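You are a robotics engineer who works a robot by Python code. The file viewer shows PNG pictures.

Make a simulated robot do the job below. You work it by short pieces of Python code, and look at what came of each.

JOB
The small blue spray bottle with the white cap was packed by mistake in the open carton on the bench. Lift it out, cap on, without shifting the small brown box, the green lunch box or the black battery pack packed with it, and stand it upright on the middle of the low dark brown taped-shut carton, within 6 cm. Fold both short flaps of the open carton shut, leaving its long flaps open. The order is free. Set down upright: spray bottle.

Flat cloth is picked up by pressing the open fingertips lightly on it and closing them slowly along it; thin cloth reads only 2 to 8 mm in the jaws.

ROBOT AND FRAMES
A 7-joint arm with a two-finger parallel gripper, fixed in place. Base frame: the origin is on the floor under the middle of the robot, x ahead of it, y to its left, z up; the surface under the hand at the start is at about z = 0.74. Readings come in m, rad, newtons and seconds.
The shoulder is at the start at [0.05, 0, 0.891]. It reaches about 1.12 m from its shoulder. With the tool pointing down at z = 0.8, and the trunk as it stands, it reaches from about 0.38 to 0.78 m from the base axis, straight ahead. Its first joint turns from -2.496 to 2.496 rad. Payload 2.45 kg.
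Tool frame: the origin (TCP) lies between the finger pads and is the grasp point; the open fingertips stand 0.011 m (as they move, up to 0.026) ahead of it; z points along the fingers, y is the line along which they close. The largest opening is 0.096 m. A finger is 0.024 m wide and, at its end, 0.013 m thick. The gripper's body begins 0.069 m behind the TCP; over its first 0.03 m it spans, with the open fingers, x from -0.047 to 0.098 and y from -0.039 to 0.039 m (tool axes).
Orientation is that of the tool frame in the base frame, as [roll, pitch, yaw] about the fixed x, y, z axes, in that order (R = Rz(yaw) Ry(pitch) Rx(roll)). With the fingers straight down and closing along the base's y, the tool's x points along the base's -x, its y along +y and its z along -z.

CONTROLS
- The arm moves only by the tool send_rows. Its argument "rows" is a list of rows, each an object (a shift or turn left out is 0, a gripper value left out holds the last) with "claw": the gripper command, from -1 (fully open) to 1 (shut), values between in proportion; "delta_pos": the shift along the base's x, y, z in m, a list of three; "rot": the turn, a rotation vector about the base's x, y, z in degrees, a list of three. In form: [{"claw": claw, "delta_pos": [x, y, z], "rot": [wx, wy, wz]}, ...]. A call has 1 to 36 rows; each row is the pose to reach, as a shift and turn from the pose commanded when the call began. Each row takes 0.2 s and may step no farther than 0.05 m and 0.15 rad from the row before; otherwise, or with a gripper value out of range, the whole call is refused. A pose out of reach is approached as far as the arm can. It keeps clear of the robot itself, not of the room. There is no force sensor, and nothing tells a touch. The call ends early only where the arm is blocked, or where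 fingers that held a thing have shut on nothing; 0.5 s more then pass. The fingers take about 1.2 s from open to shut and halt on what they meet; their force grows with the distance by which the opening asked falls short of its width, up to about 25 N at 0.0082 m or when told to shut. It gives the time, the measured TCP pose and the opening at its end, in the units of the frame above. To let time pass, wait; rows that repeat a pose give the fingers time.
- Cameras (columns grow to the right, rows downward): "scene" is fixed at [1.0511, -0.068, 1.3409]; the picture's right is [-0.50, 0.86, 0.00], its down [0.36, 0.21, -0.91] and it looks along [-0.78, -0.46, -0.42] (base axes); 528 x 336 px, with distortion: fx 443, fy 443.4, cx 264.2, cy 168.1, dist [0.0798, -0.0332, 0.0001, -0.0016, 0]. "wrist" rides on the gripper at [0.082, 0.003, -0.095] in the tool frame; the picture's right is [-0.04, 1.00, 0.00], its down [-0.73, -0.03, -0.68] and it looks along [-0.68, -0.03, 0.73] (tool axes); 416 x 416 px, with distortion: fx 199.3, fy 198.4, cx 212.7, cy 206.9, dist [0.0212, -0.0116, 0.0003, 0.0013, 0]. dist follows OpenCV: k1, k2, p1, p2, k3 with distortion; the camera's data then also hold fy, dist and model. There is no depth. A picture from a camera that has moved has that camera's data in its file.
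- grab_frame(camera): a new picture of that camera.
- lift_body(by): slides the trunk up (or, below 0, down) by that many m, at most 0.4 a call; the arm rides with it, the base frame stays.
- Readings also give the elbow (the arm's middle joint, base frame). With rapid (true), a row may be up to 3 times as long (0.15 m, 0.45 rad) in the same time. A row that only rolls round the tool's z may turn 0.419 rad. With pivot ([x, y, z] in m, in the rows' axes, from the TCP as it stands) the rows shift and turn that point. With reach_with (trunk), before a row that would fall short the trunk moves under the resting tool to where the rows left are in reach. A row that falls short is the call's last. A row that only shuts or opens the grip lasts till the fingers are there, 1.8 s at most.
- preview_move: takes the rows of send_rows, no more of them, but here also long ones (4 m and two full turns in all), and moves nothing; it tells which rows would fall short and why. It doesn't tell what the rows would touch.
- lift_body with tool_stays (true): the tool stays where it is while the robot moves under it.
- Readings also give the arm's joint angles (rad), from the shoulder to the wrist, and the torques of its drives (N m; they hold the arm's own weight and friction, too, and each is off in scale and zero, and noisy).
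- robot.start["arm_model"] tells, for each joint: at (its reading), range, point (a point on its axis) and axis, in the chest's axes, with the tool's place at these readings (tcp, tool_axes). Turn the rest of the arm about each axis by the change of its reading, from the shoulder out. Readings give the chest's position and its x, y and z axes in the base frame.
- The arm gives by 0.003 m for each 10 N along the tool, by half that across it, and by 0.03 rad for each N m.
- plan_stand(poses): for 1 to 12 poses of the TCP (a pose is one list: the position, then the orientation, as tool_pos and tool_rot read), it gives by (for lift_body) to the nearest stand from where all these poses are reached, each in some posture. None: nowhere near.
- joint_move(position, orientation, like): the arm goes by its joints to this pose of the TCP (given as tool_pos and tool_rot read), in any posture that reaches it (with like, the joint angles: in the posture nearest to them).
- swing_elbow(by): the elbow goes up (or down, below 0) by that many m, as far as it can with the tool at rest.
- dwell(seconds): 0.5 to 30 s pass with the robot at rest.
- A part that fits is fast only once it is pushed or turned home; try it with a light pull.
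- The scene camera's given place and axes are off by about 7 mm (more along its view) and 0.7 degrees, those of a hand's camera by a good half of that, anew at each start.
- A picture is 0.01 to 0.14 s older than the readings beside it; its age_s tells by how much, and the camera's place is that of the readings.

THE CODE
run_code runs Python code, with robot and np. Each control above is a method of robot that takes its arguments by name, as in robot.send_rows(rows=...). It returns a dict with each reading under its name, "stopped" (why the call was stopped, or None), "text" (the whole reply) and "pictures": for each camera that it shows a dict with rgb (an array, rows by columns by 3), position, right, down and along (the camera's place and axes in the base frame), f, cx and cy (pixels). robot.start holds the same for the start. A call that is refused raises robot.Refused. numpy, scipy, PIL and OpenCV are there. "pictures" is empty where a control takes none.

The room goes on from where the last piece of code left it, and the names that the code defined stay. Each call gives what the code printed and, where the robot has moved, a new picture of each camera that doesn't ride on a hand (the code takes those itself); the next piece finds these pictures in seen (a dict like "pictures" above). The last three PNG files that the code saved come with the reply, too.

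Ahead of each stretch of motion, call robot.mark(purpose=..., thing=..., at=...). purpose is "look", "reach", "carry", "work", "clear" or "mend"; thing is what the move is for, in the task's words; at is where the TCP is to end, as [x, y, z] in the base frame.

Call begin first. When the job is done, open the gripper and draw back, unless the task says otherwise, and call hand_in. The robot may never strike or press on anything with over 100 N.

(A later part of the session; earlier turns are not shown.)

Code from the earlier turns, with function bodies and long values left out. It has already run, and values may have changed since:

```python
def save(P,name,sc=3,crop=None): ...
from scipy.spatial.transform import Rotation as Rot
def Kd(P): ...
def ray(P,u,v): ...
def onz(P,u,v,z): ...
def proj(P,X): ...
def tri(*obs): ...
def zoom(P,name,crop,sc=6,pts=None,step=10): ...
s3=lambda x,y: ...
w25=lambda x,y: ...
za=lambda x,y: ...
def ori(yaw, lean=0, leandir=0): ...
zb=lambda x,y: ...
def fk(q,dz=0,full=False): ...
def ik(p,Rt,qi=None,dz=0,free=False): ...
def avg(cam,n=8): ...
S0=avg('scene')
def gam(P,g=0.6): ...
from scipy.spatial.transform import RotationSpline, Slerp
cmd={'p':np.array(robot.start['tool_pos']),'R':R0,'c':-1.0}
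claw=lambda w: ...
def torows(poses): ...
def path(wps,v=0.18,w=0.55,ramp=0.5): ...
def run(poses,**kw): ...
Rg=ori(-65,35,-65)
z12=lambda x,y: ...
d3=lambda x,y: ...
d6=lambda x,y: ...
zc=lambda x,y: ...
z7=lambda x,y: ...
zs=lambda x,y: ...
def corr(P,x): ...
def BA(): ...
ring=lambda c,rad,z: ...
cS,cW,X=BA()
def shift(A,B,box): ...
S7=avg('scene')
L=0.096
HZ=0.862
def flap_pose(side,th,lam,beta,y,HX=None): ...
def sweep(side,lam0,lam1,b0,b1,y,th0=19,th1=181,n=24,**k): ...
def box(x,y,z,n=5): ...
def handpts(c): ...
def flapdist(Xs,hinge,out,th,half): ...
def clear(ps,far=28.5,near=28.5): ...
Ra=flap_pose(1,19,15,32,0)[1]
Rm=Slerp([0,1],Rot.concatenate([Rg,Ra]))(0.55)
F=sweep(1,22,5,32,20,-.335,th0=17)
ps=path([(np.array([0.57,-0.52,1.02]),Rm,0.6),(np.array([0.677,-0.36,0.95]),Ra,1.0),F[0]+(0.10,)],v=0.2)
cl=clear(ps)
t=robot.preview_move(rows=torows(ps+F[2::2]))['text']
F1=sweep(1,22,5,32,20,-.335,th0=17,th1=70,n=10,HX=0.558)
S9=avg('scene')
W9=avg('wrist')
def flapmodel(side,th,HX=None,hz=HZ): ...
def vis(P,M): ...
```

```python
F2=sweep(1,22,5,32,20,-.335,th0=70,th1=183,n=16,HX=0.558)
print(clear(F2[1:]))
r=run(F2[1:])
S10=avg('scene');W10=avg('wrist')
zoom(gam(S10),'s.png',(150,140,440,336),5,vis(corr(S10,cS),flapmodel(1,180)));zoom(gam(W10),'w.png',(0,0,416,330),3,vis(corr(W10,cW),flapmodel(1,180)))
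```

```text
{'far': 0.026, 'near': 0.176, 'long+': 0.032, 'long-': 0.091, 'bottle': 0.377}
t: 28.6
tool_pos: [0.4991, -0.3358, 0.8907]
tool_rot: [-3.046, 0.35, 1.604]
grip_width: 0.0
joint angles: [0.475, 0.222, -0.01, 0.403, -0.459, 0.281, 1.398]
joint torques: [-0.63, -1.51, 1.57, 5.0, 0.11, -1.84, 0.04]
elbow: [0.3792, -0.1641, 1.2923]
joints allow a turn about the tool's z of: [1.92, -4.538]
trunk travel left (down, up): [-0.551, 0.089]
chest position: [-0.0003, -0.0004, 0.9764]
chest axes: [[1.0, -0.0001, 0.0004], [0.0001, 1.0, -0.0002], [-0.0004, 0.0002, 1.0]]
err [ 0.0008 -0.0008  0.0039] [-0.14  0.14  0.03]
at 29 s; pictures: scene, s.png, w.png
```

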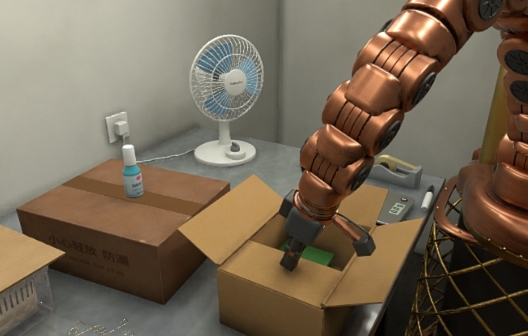

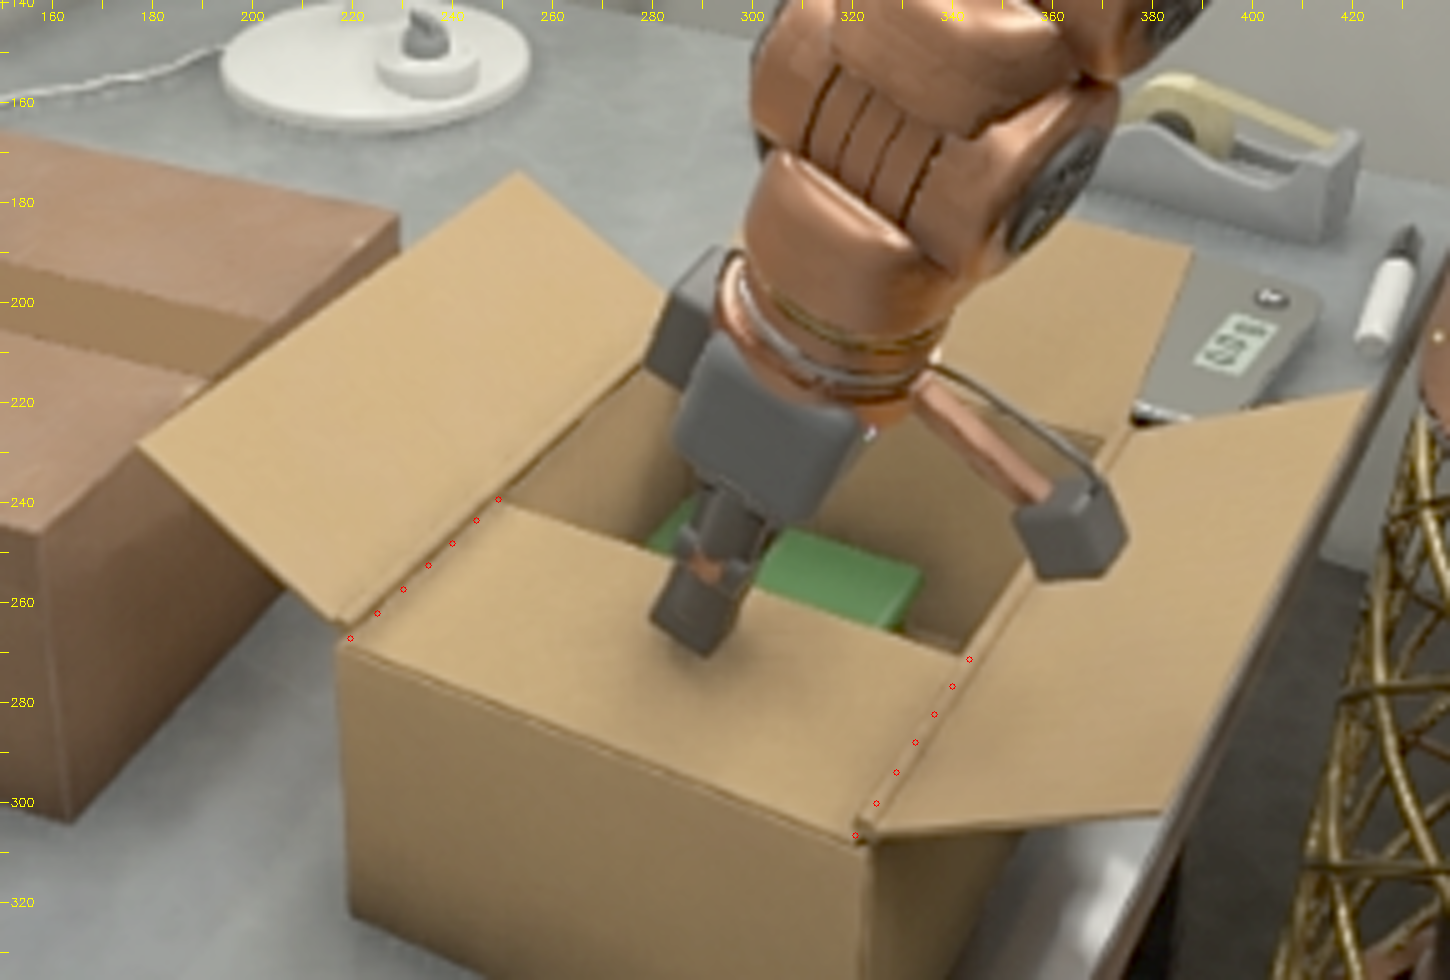

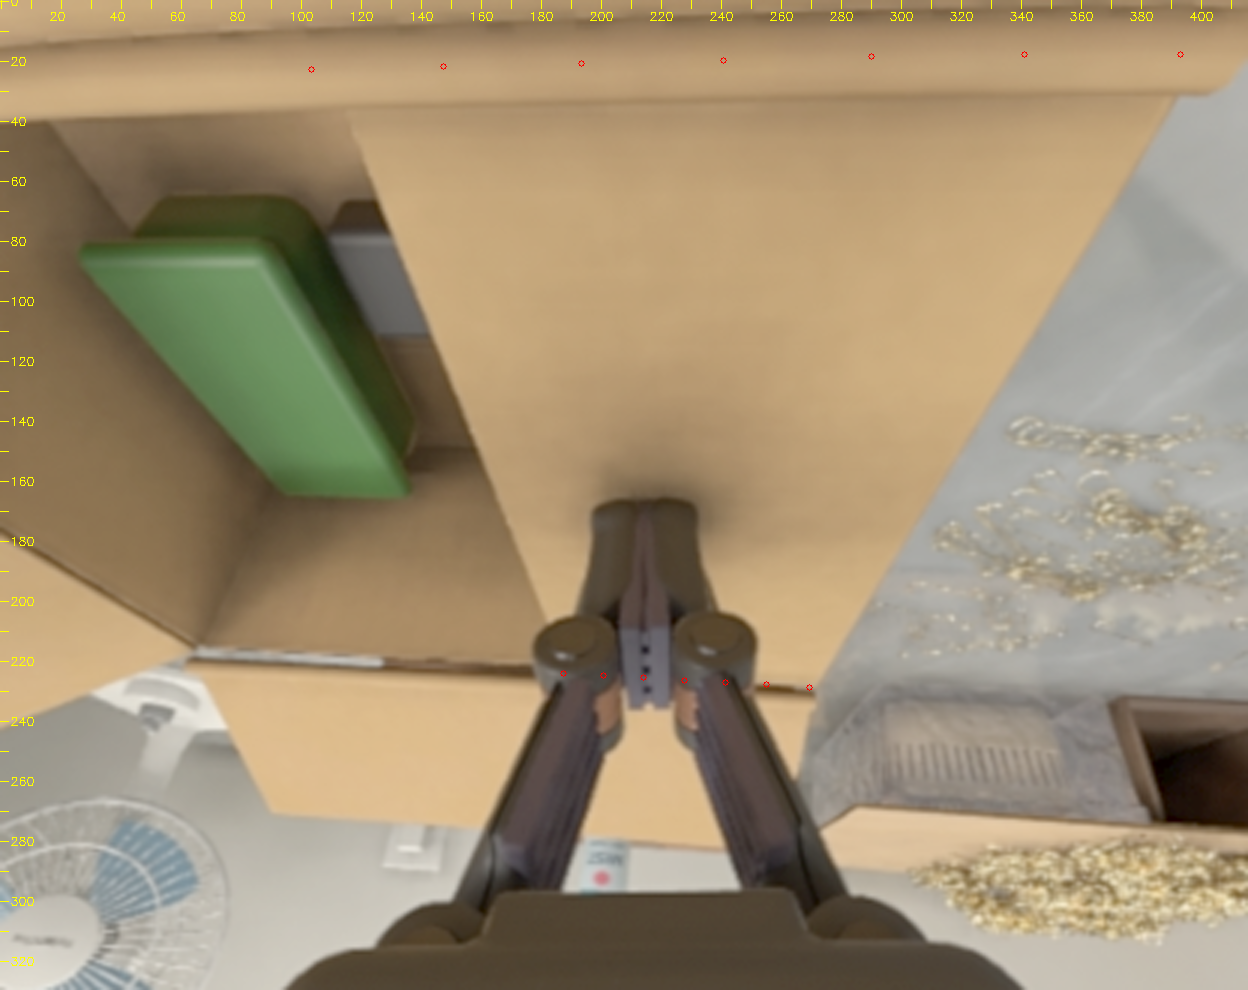

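```python
def plan_near(lam0,b0,y):
    N=sweep(-1,lam0,5,b0,b0,y,th0=17,th1=181,n=24,HX=0.3035)
    for i,dx in enumerate((0.004,0.004,0.003,0.001)): N[i]=(N[i][0]-[dx,0,0],)+N[i][1:]
    sl=Slerp([0,1],Rot.concatenate([cmd['R'],N[0][1]]))
    ps=path([(np.array([0.49,-0.336,0.925]),sl(0.05),1.0,0.12),(np.array([0.34,(y-.335)/2,0.985]),sl(0.5),1.0),(np.array([0.185,y,0.958]),sl(0.93),1.0),N[0]+(0.10,)],v=0.2)
    return ps,N
for o in [(25,20,-.35),(25,10,-.35),(20,20,-.36),(20,10,-.35),(22,10,-.36),(25,0,-.35)]:
    ps,N=plan_near(*o)
    print(o,len(ps),clear(ps,far=185),robot.preview_move(rows=torows(ps+N[2::2]))['text'][:400])
```

```text
(25, 20, -0.35) 16 {'far': 0.002, 'near': 0.01, 'long+': 0.034, 'long-': 0.091, 'bottle': 0.375} would fall short: row 10, 11, 12, 13, 14, 15, 16, 17, 18, 19, 20, 21 (row 10: joint 4 at its end (1 is at the shoulder); short by 0.035 m and 0.052 rad; another posture of the arm reaches the last pose; with reach_with the robot looks for a place from which the rows are in reach)
(25, 10, -0.35) 16 {'far': 0.002, 'near': 0.01, 'long+': 0.034, 'long-': 0.091, 'bottle': 0.374} would fall short: row 14, 15, 16, 17 (row 14: joint 4 at its end (1 is at the shoulder); short by 0.02 m and 0.0 rad; another posture of the arm reaches the last pose; with reach_with the robot looks for a place from which the rows are in reach)
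(20, 20, -0.36) 16 {'far': 0.002, 'near': 0.012, 'long+': 0.034, 'long-': 0.091, 'bottle': 0.373} would fall short: row 11, 12, 13, 14, 15, 16, 17, 18, 19 (row 11: joint 4 at its end (1 is at the shoulder); short by 0.025 m and 0.035 rad; another posture of the arm reaches the last pose; with reach_with the robot looks for a place from which the rows are in reach)
(20, 10, -0.35) 16 {'far': 0.002, 'near': 0.012, 'long+': 0.034, 'long-': 0.091, 'bottle': 0.374} would fall short: row 16 (row 16: joint 4 at its end (1 is at the shoulder); short by 0.006 m and 0.0 rad; another posture of the arm reaches the last pose; with reach_with the robot looks for a place from which the rows are in reach)
(22, 10, -0.36) 16 {'far': 0.002, 'near': 0.012, 'long+': 0.034, 'long-': 0.091, 'bottle': 0.371} every row is in reach
(25, 0, -0.35) 16 {'far': 0.002, 'near': 0.011, 'long+': 0.034, 'long-': 0.091, 'bottle': 0.37} every row is in reach
at 29 s; pictures: scene
```

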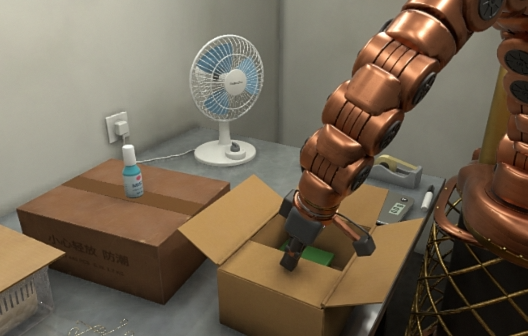

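```python
ps,N=plan_near(22,5,-.36)
t=robot.preview_move(rows=torows(ps+N[2::2]))['text'];print(t,clear(ps,far=185))
if t.startswith('every'):
    robot.mark(purpose='reach',thing='near short flap of the open carton',at=[float(v) for v in N[0][0]])
    r=run(ps)
    S11=avg('scene');W11=avg('wrist')
    M=np.r_[flapmodel(1,180),flapmodel(-1,28.5)]
    zoom(gam(S11),'s.png',(150,110,440,336),5,vis(corr(S11,cS),M));zoom(gam(W11),'w.png',(0,0,416,330),3,vis(corr(W11,cW),M))
```

```text
every row is in reach {'far': 0.002, 'near': 0.012, 'long+': 0.034, 'long-': 0.091, 'bottle': 0.369}
Traceback (most recent call last):
  File "code23", line 6, in <module>
    r=run(ps)
  File "code7", line 22, in run
    r=robot.send_rows(rows=torows(poses),**kw)
Refused: row 9 steps farther than a row can; nothing moved
at 29 s; pictures: scene
```

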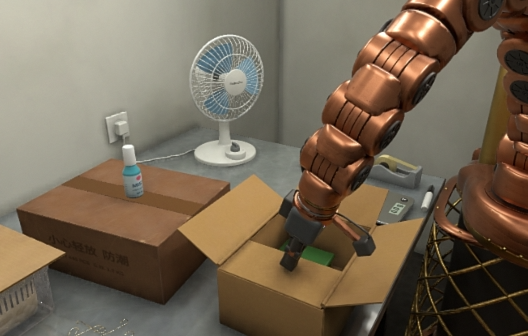

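```python
y=-.36;sl=Slerp([0,1],Rot.concatenate([cmd['R'],N[0][1]]))
ps=path([(np.array([0.49,-0.336,0.925]),sl(0.05),1.0,0.12),(np.array([0.34,(y-.335)/2,0.985]),sl(0.5),1.0),(np.array([0.185,y,0.958]),sl(0.93),1.0),N[0]+(0.10,)],v=0.17)
print(len(ps),np.linalg.norm(np.diff([p[0] for p in ps],axis=0),axis=1).max())
t=robot.preview_move(rows=torows(ps+N[2::2]))['text'];print(t,clear(ps,far=185))
if t.startswith('every'):
    r=run(ps)
    S11=avg('scene');W11=avg('wrist')
    M=np.r_[flapmodel(1,180),flapmodel(-1,28.5)]
    zoom(gam(S11),'s.png',(150,110,440,336),5,vis(corr(S11,cS),M));zoom(gam(W11),'w.png',(0,0,416,330),3,vis(corr(W11,cW),M))
```

```text
18 0.042408494848557673
every row is in reach {'far': 0.002, 'near': 0.012, 'long+': 0.033, 'long-': 0.091, 'bottle': 0.369}
t: 32.9
tool_pos: [0.1953, -0.3606, 0.8839]
tool_rot: [2.756, 0.075, 1.54]
grip_width: 0.0
joint angles: [1.429, 0.089, 0.37, 0.614, -0.873, 0.141, 0.726]
joint torques: [-0.53, -10.86, -2.48, 0.01, 0.11, -0.87, 0.06]
elbow: [-0.0275, -0.2599, 1.2903]
joints allow a turn about the tool's z of: [3.84, -4.014]
trunk travel left (down, up): [-0.551, 0.089]
chest position: [0.0006, -0.0009, 0.9747]
chest axes: [[1.0, 0.0, 0.0002], [0.0, 1.0, 0.0001], [-0.0002, -0.0001, 1.0]]
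err [ 0.0016 -0.0006 -0.0015] [ 0.34 -0.03  0.11]
at 33 s; pictures: scene, s.png, w.png
```

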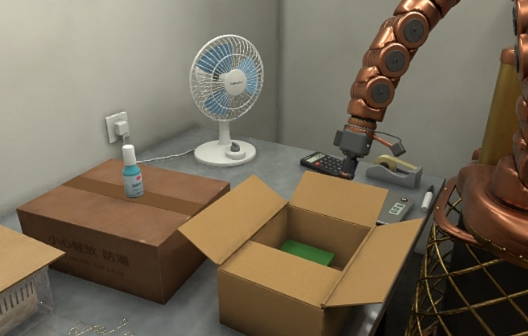

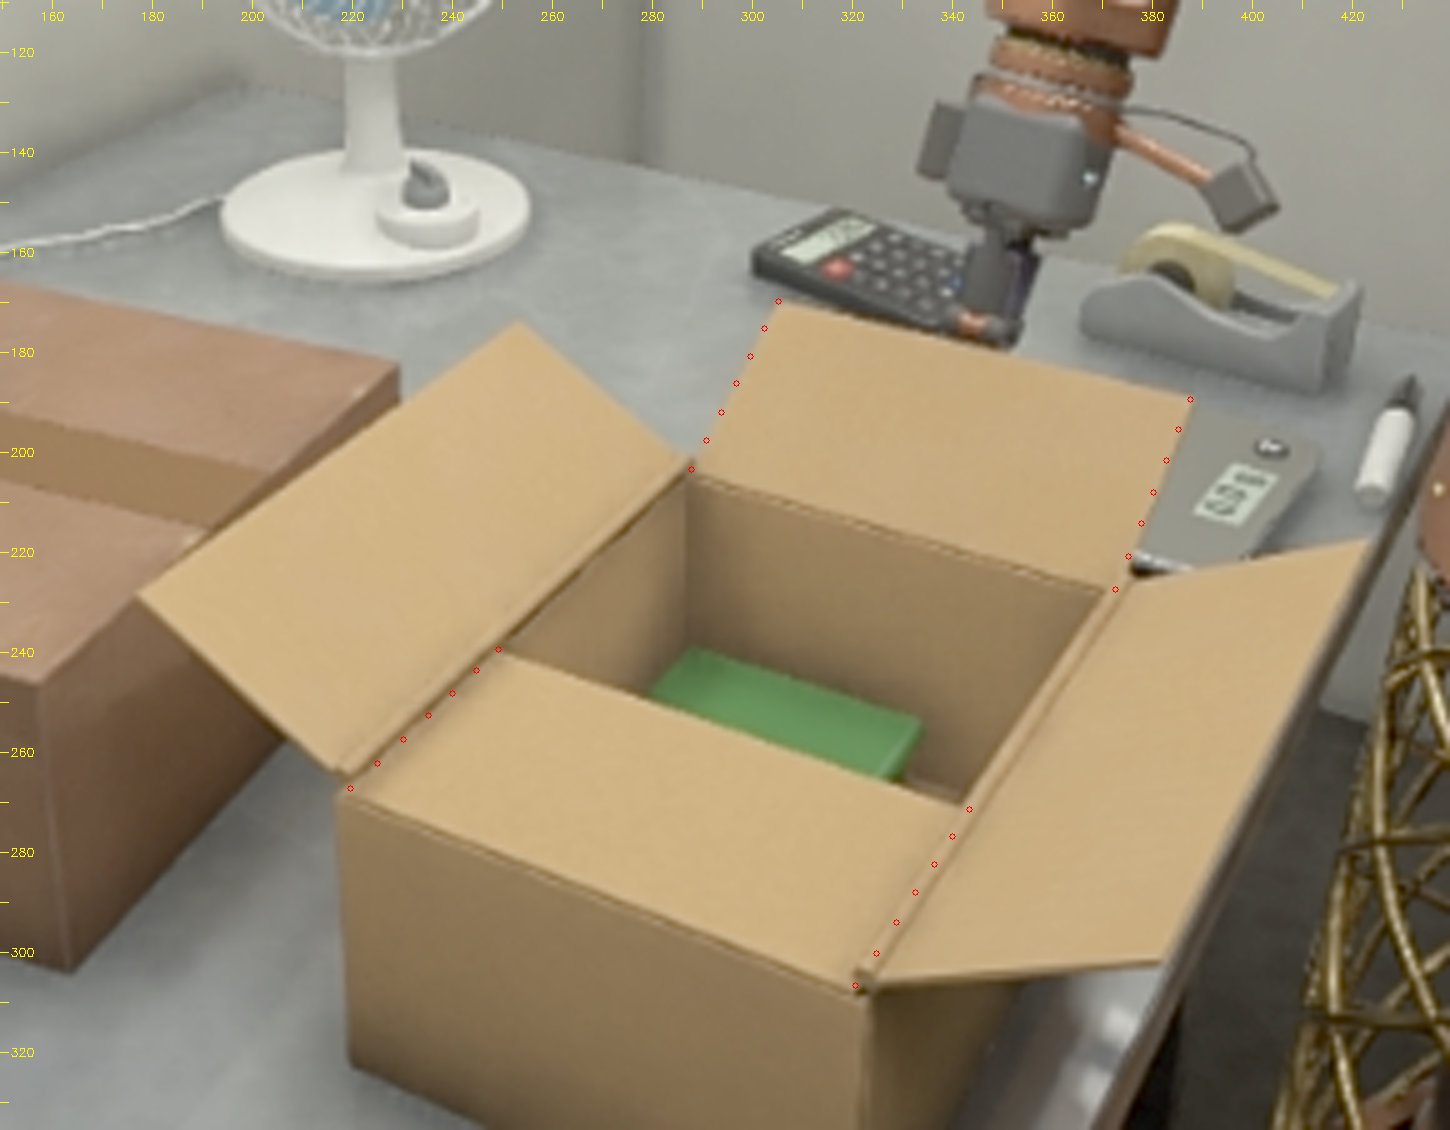

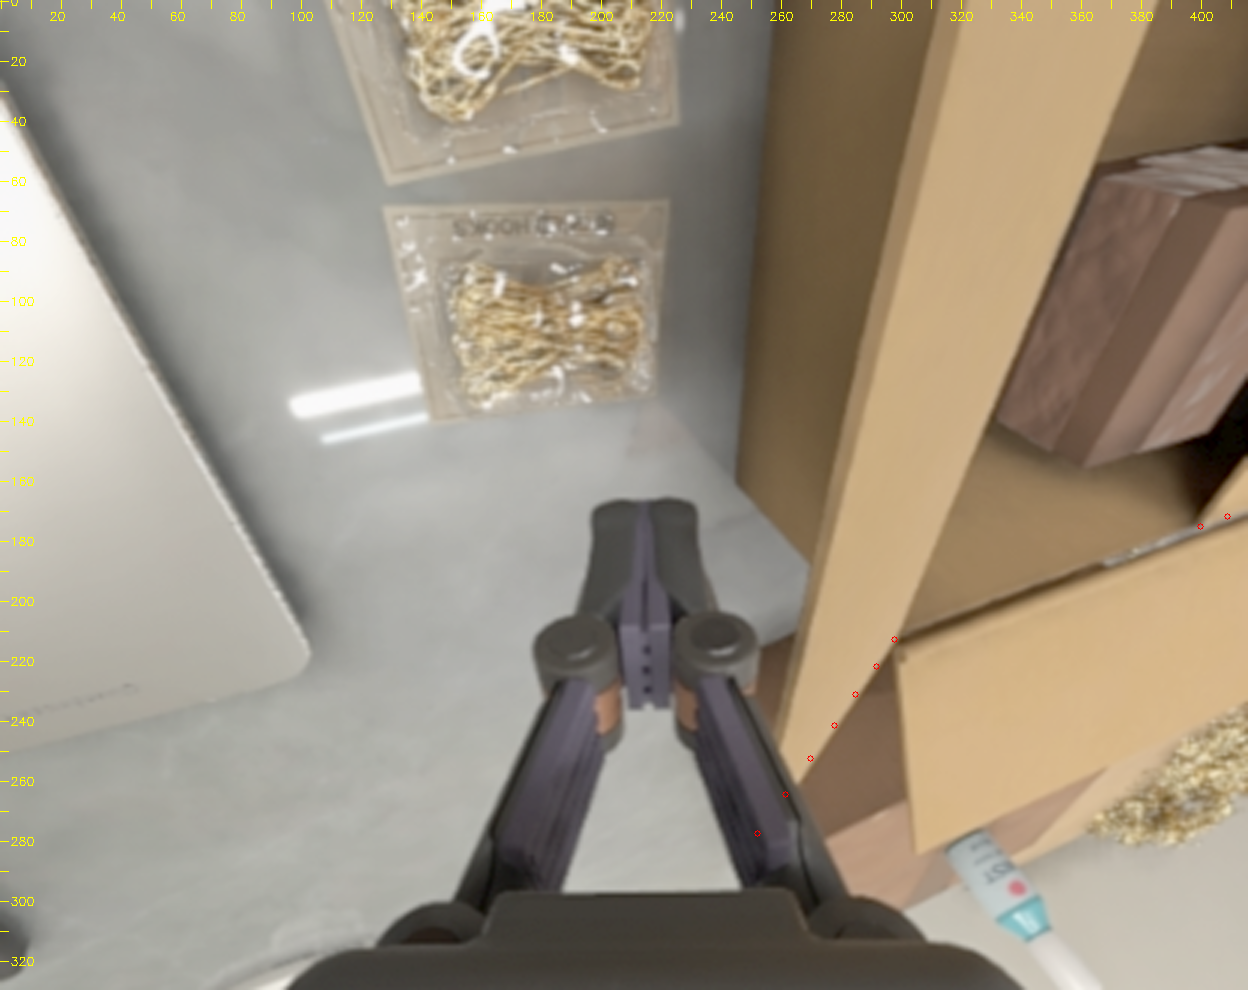

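```python
N=sweep(-1,22,5,5,12,-.36,th0=17,th1=180.3,n=24,HX=0.3035)
for i,dx in enumerate((0.004,0.004,0.003,0.001)): N[i]=(N[i][0]-[dx,0,0],)+N[i][1:]
t=robot.preview_move(rows=torows(N[1:]))['text'];print(t,clear(N[1:],far=180))
if t.startswith('every'):
    robot.mark(purpose='work',thing='near short flap of the open carton',at=[float(v) for v in N[-1][0]])
    r=run(N[1:])
    S12=avg('scene');W12=avg('wrist')
    M=np.r_[flapmodel(1,180),flapmodel(-1,180)]
    zoom(gam(S12),'s.png',(150,110,440,336),5,vis(corr(S12,cS),M));zoom(gam(W12),'w.png',(0,0,416,330),3,vis(corr(W12,cW),M))
```

```text
every row is in reach {'far': 0.082, 'near': 0.0, 'long+': 0.064, 'long-': 0.069, 'bottle': 0.346}
t: 37.9
tool_pos: [0.3641, -0.3625, 0.8911]
tool_rot: [3.051, 0.209, 1.555]
grip_width: 0.0
joint angles: [0.764, 0.131, 0.098, 0.525, -0.564, 0.161, 1.199]
joint torques: [-0.78, -6.03, 0.3, 4.42, 0.2, 2.51, 0.09]
elbow: [0.2359, -0.233, 1.326]
joints allow a turn about the tool's z of: [2.967, -4.538]
trunk travel left (down, up): [-0.551, 0.089]
chest position: [0.0007, 0.0002, 0.9755]
chest axes: [[1.0, 0.0, 0.0001], [0.0, 1.0, 0.0001], [-0.0001, -0.0001, 1.0]]
err [ 0.0008 -0.0025  0.0017] [-0.02 -0.08  0.17]
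at 38 s; pictures: scene, s.png, w.png
```

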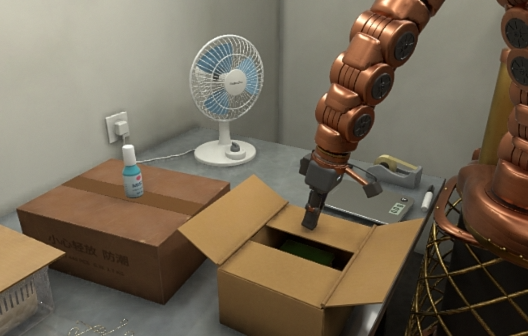

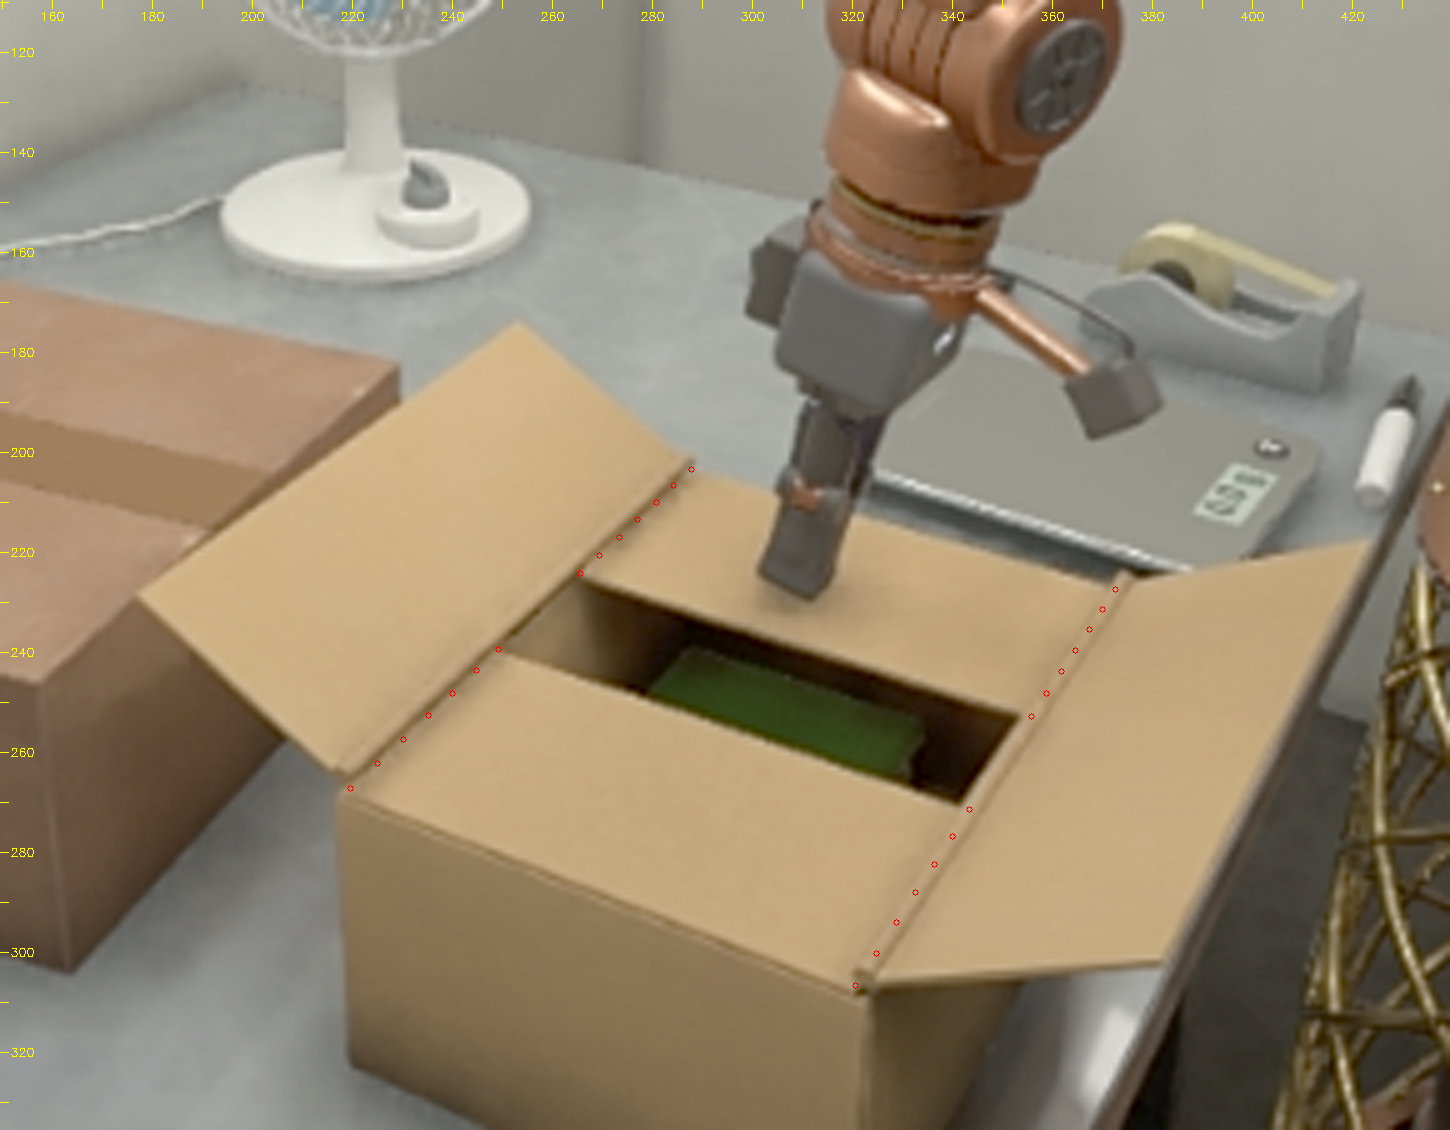

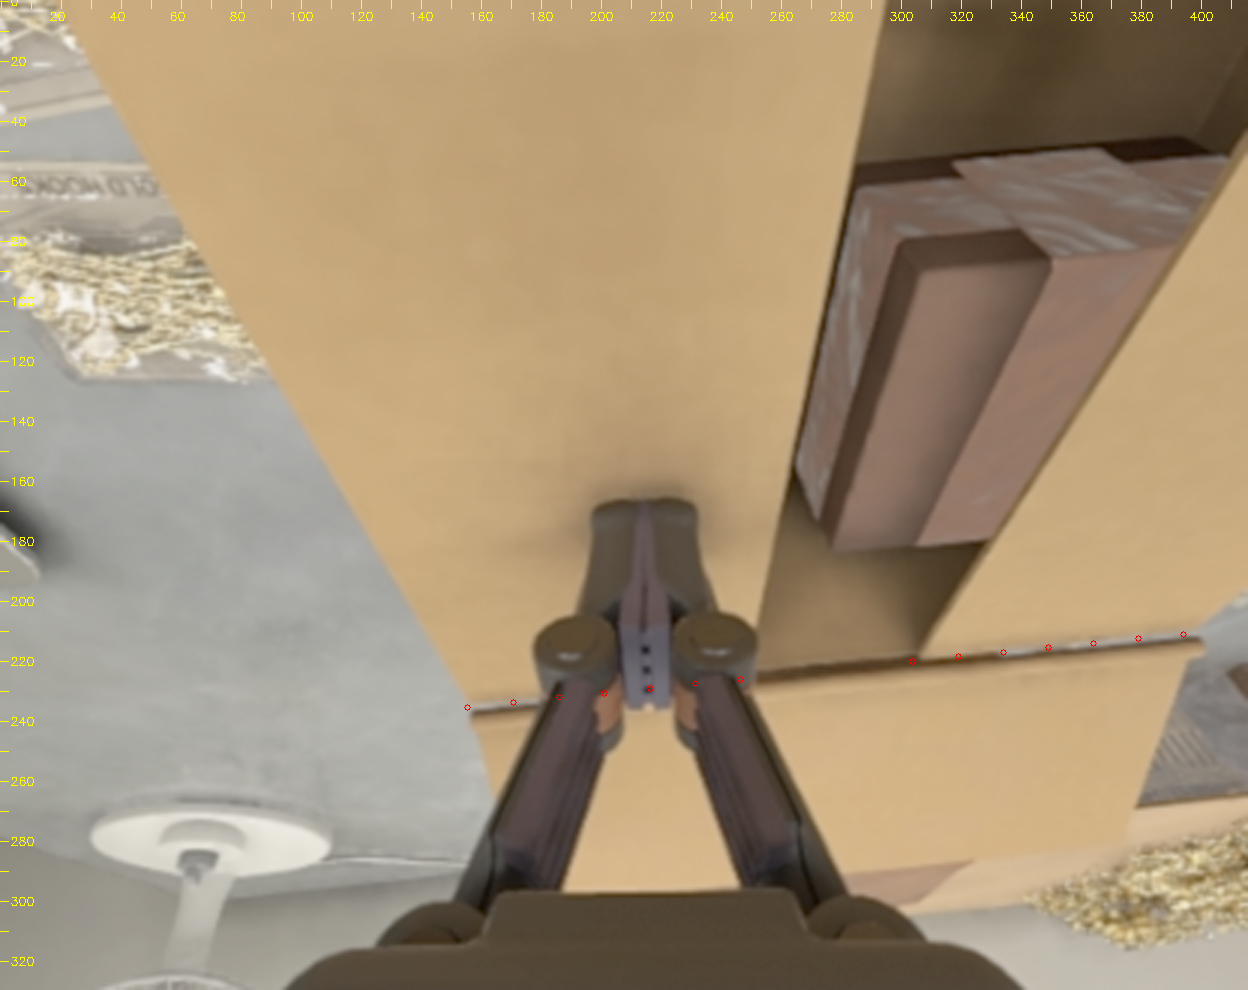

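```python
end=np.array([0.39,-0.32,1.08])
ps=path([(cmd['p']+[0,0.003,0.04],cmd['R'],1.0,0.12),(end,cmd['R'],-1.0)],v=0.14)
t=robot.preview_move(rows=torows(ps))['text'];print(t)
if t.startswith('every'):
    robot.mark(purpose='clear',thing='open carton',at=[float(v) for v in end])
    r=run(ps)
    S13=avg('scene');W13=avg('wrist')
    save(S13,'s.png',3);zoom(gam(W13),'w.png',(0,0,416,330),3,vis(corr(W13,cW),M))
    print('near flap shift px',shift(S12,S13,(320,238,345,256)),'far flap',shift(S11,S13,(285,250,320,266)),'bottle',shift(S7,S13,(118,150,148,200)),'carton',shift(S0,S13,(208,300,235,332)))
    print('bottle base',onz(corr(S13,cS),134,193.5,.875).round(3))
```

```text
every row is in reach
t: 40.5
tool_pos: [0.3914, -0.3213, 1.0802]
tool_rot: [3.056, 0.208, 1.555]
grip_width: 0.0958
joint angles: [0.527, 0.045, 0.162, 0.426, -0.494, 0.382, 1.15]
joint torques: [-0.12, -11.08, -3.85, -4.38, -0.41, -0.3, 0.03]
elbow: [0.183, -0.1632, 1.421]
joints allow a turn about the tool's z of: [2.618, -4.363]
trunk travel left (down, up): [-0.551, 0.089]
chest position: [0.0006, 0.0004, 0.9769]
chest axes: [[1.0, 0.0, 0.0], [0.0, 1.0, 0.0], [0.0, 0.0, 1.0]]
err [ 0.0014 -0.0013  0.0002] [0.04 0.2  0.11]
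near flap shift px [0.39003468 0.02057341] far flap [-0.03360975 -0.0728437 ] bottle [0.21039186 0.18357858] carton [-0.16943033 -0.5524285 ]
bottle base [ 0.453 -0.747  0.875]
at 41 s; pictures: scene, s.png, w.png
```

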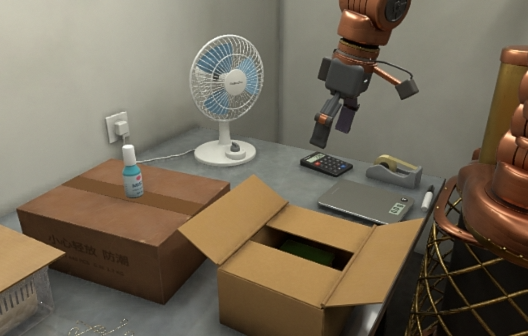

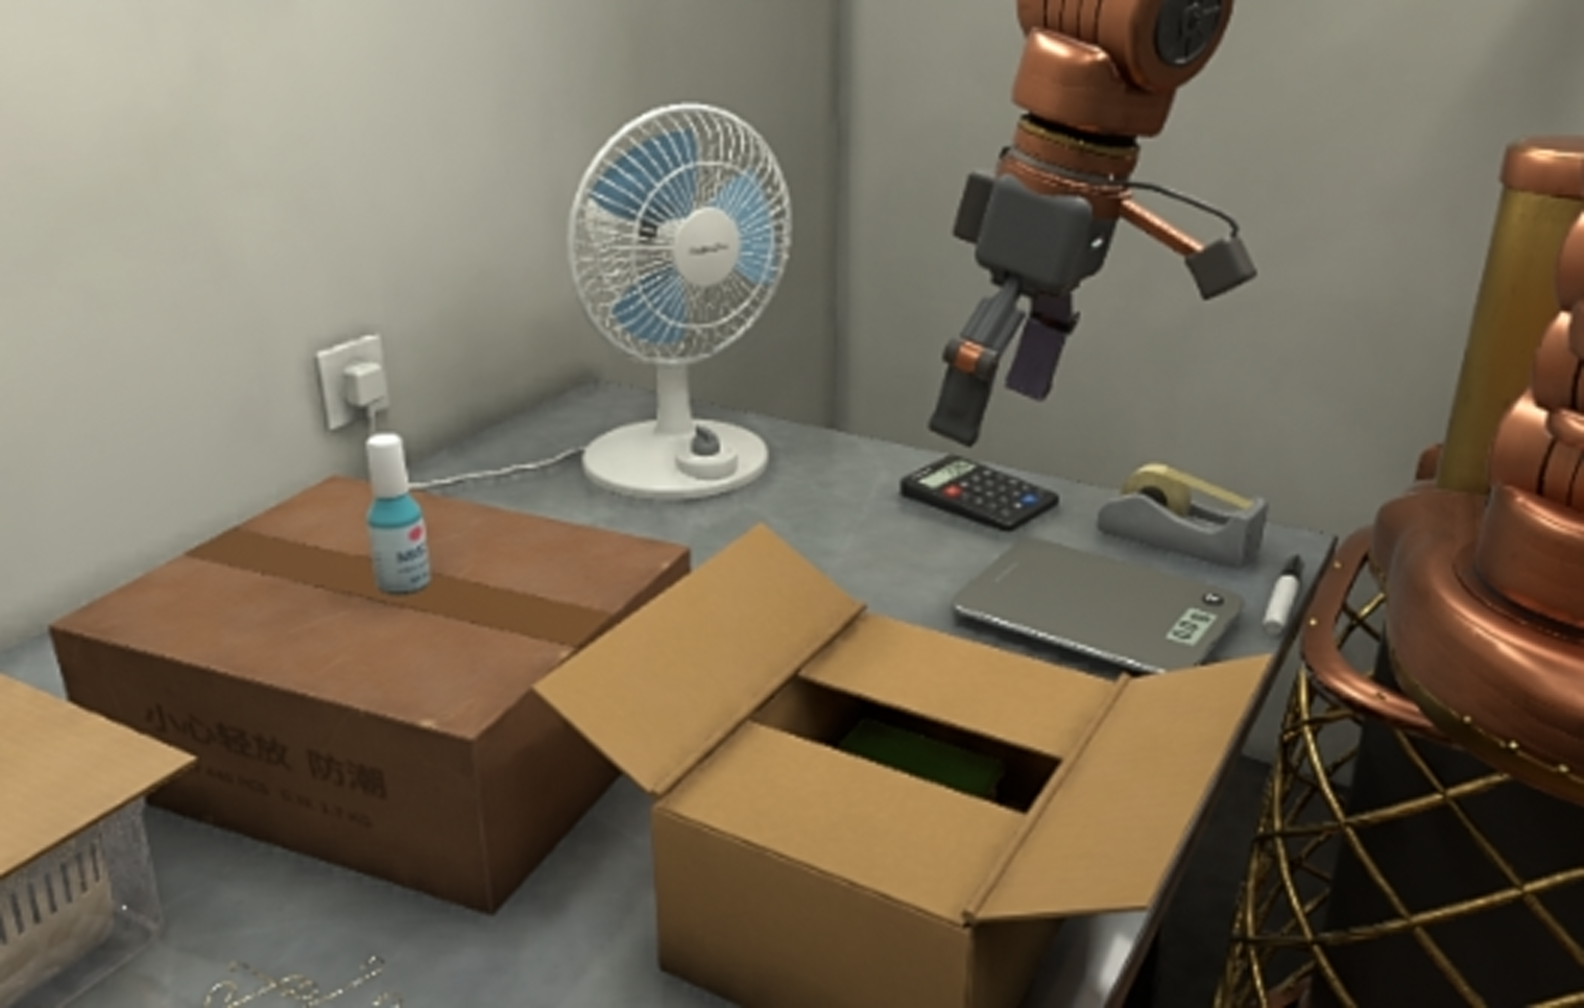

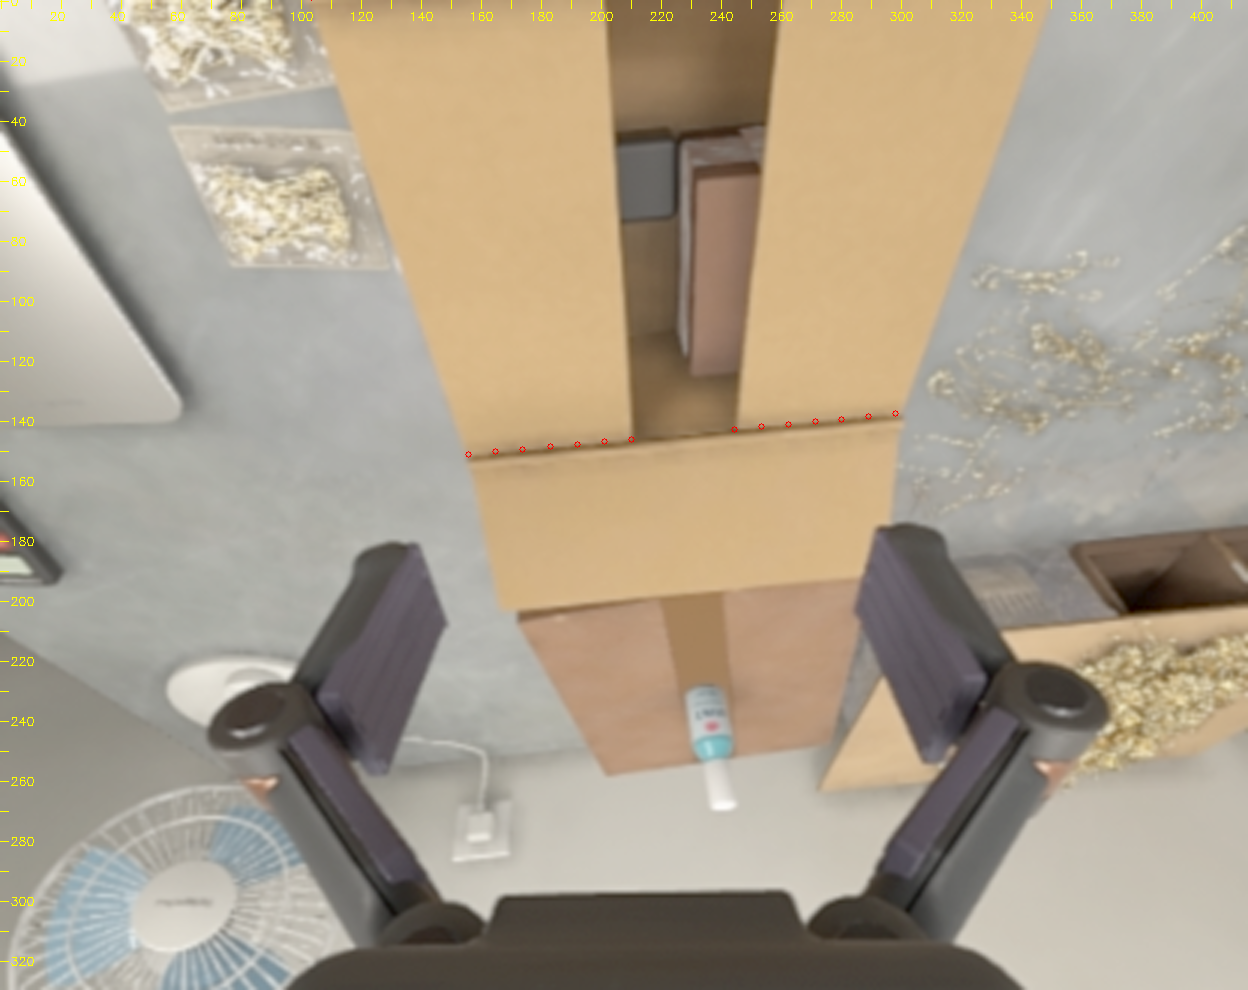

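Request:
hand_in()

```text
Handed in.
```

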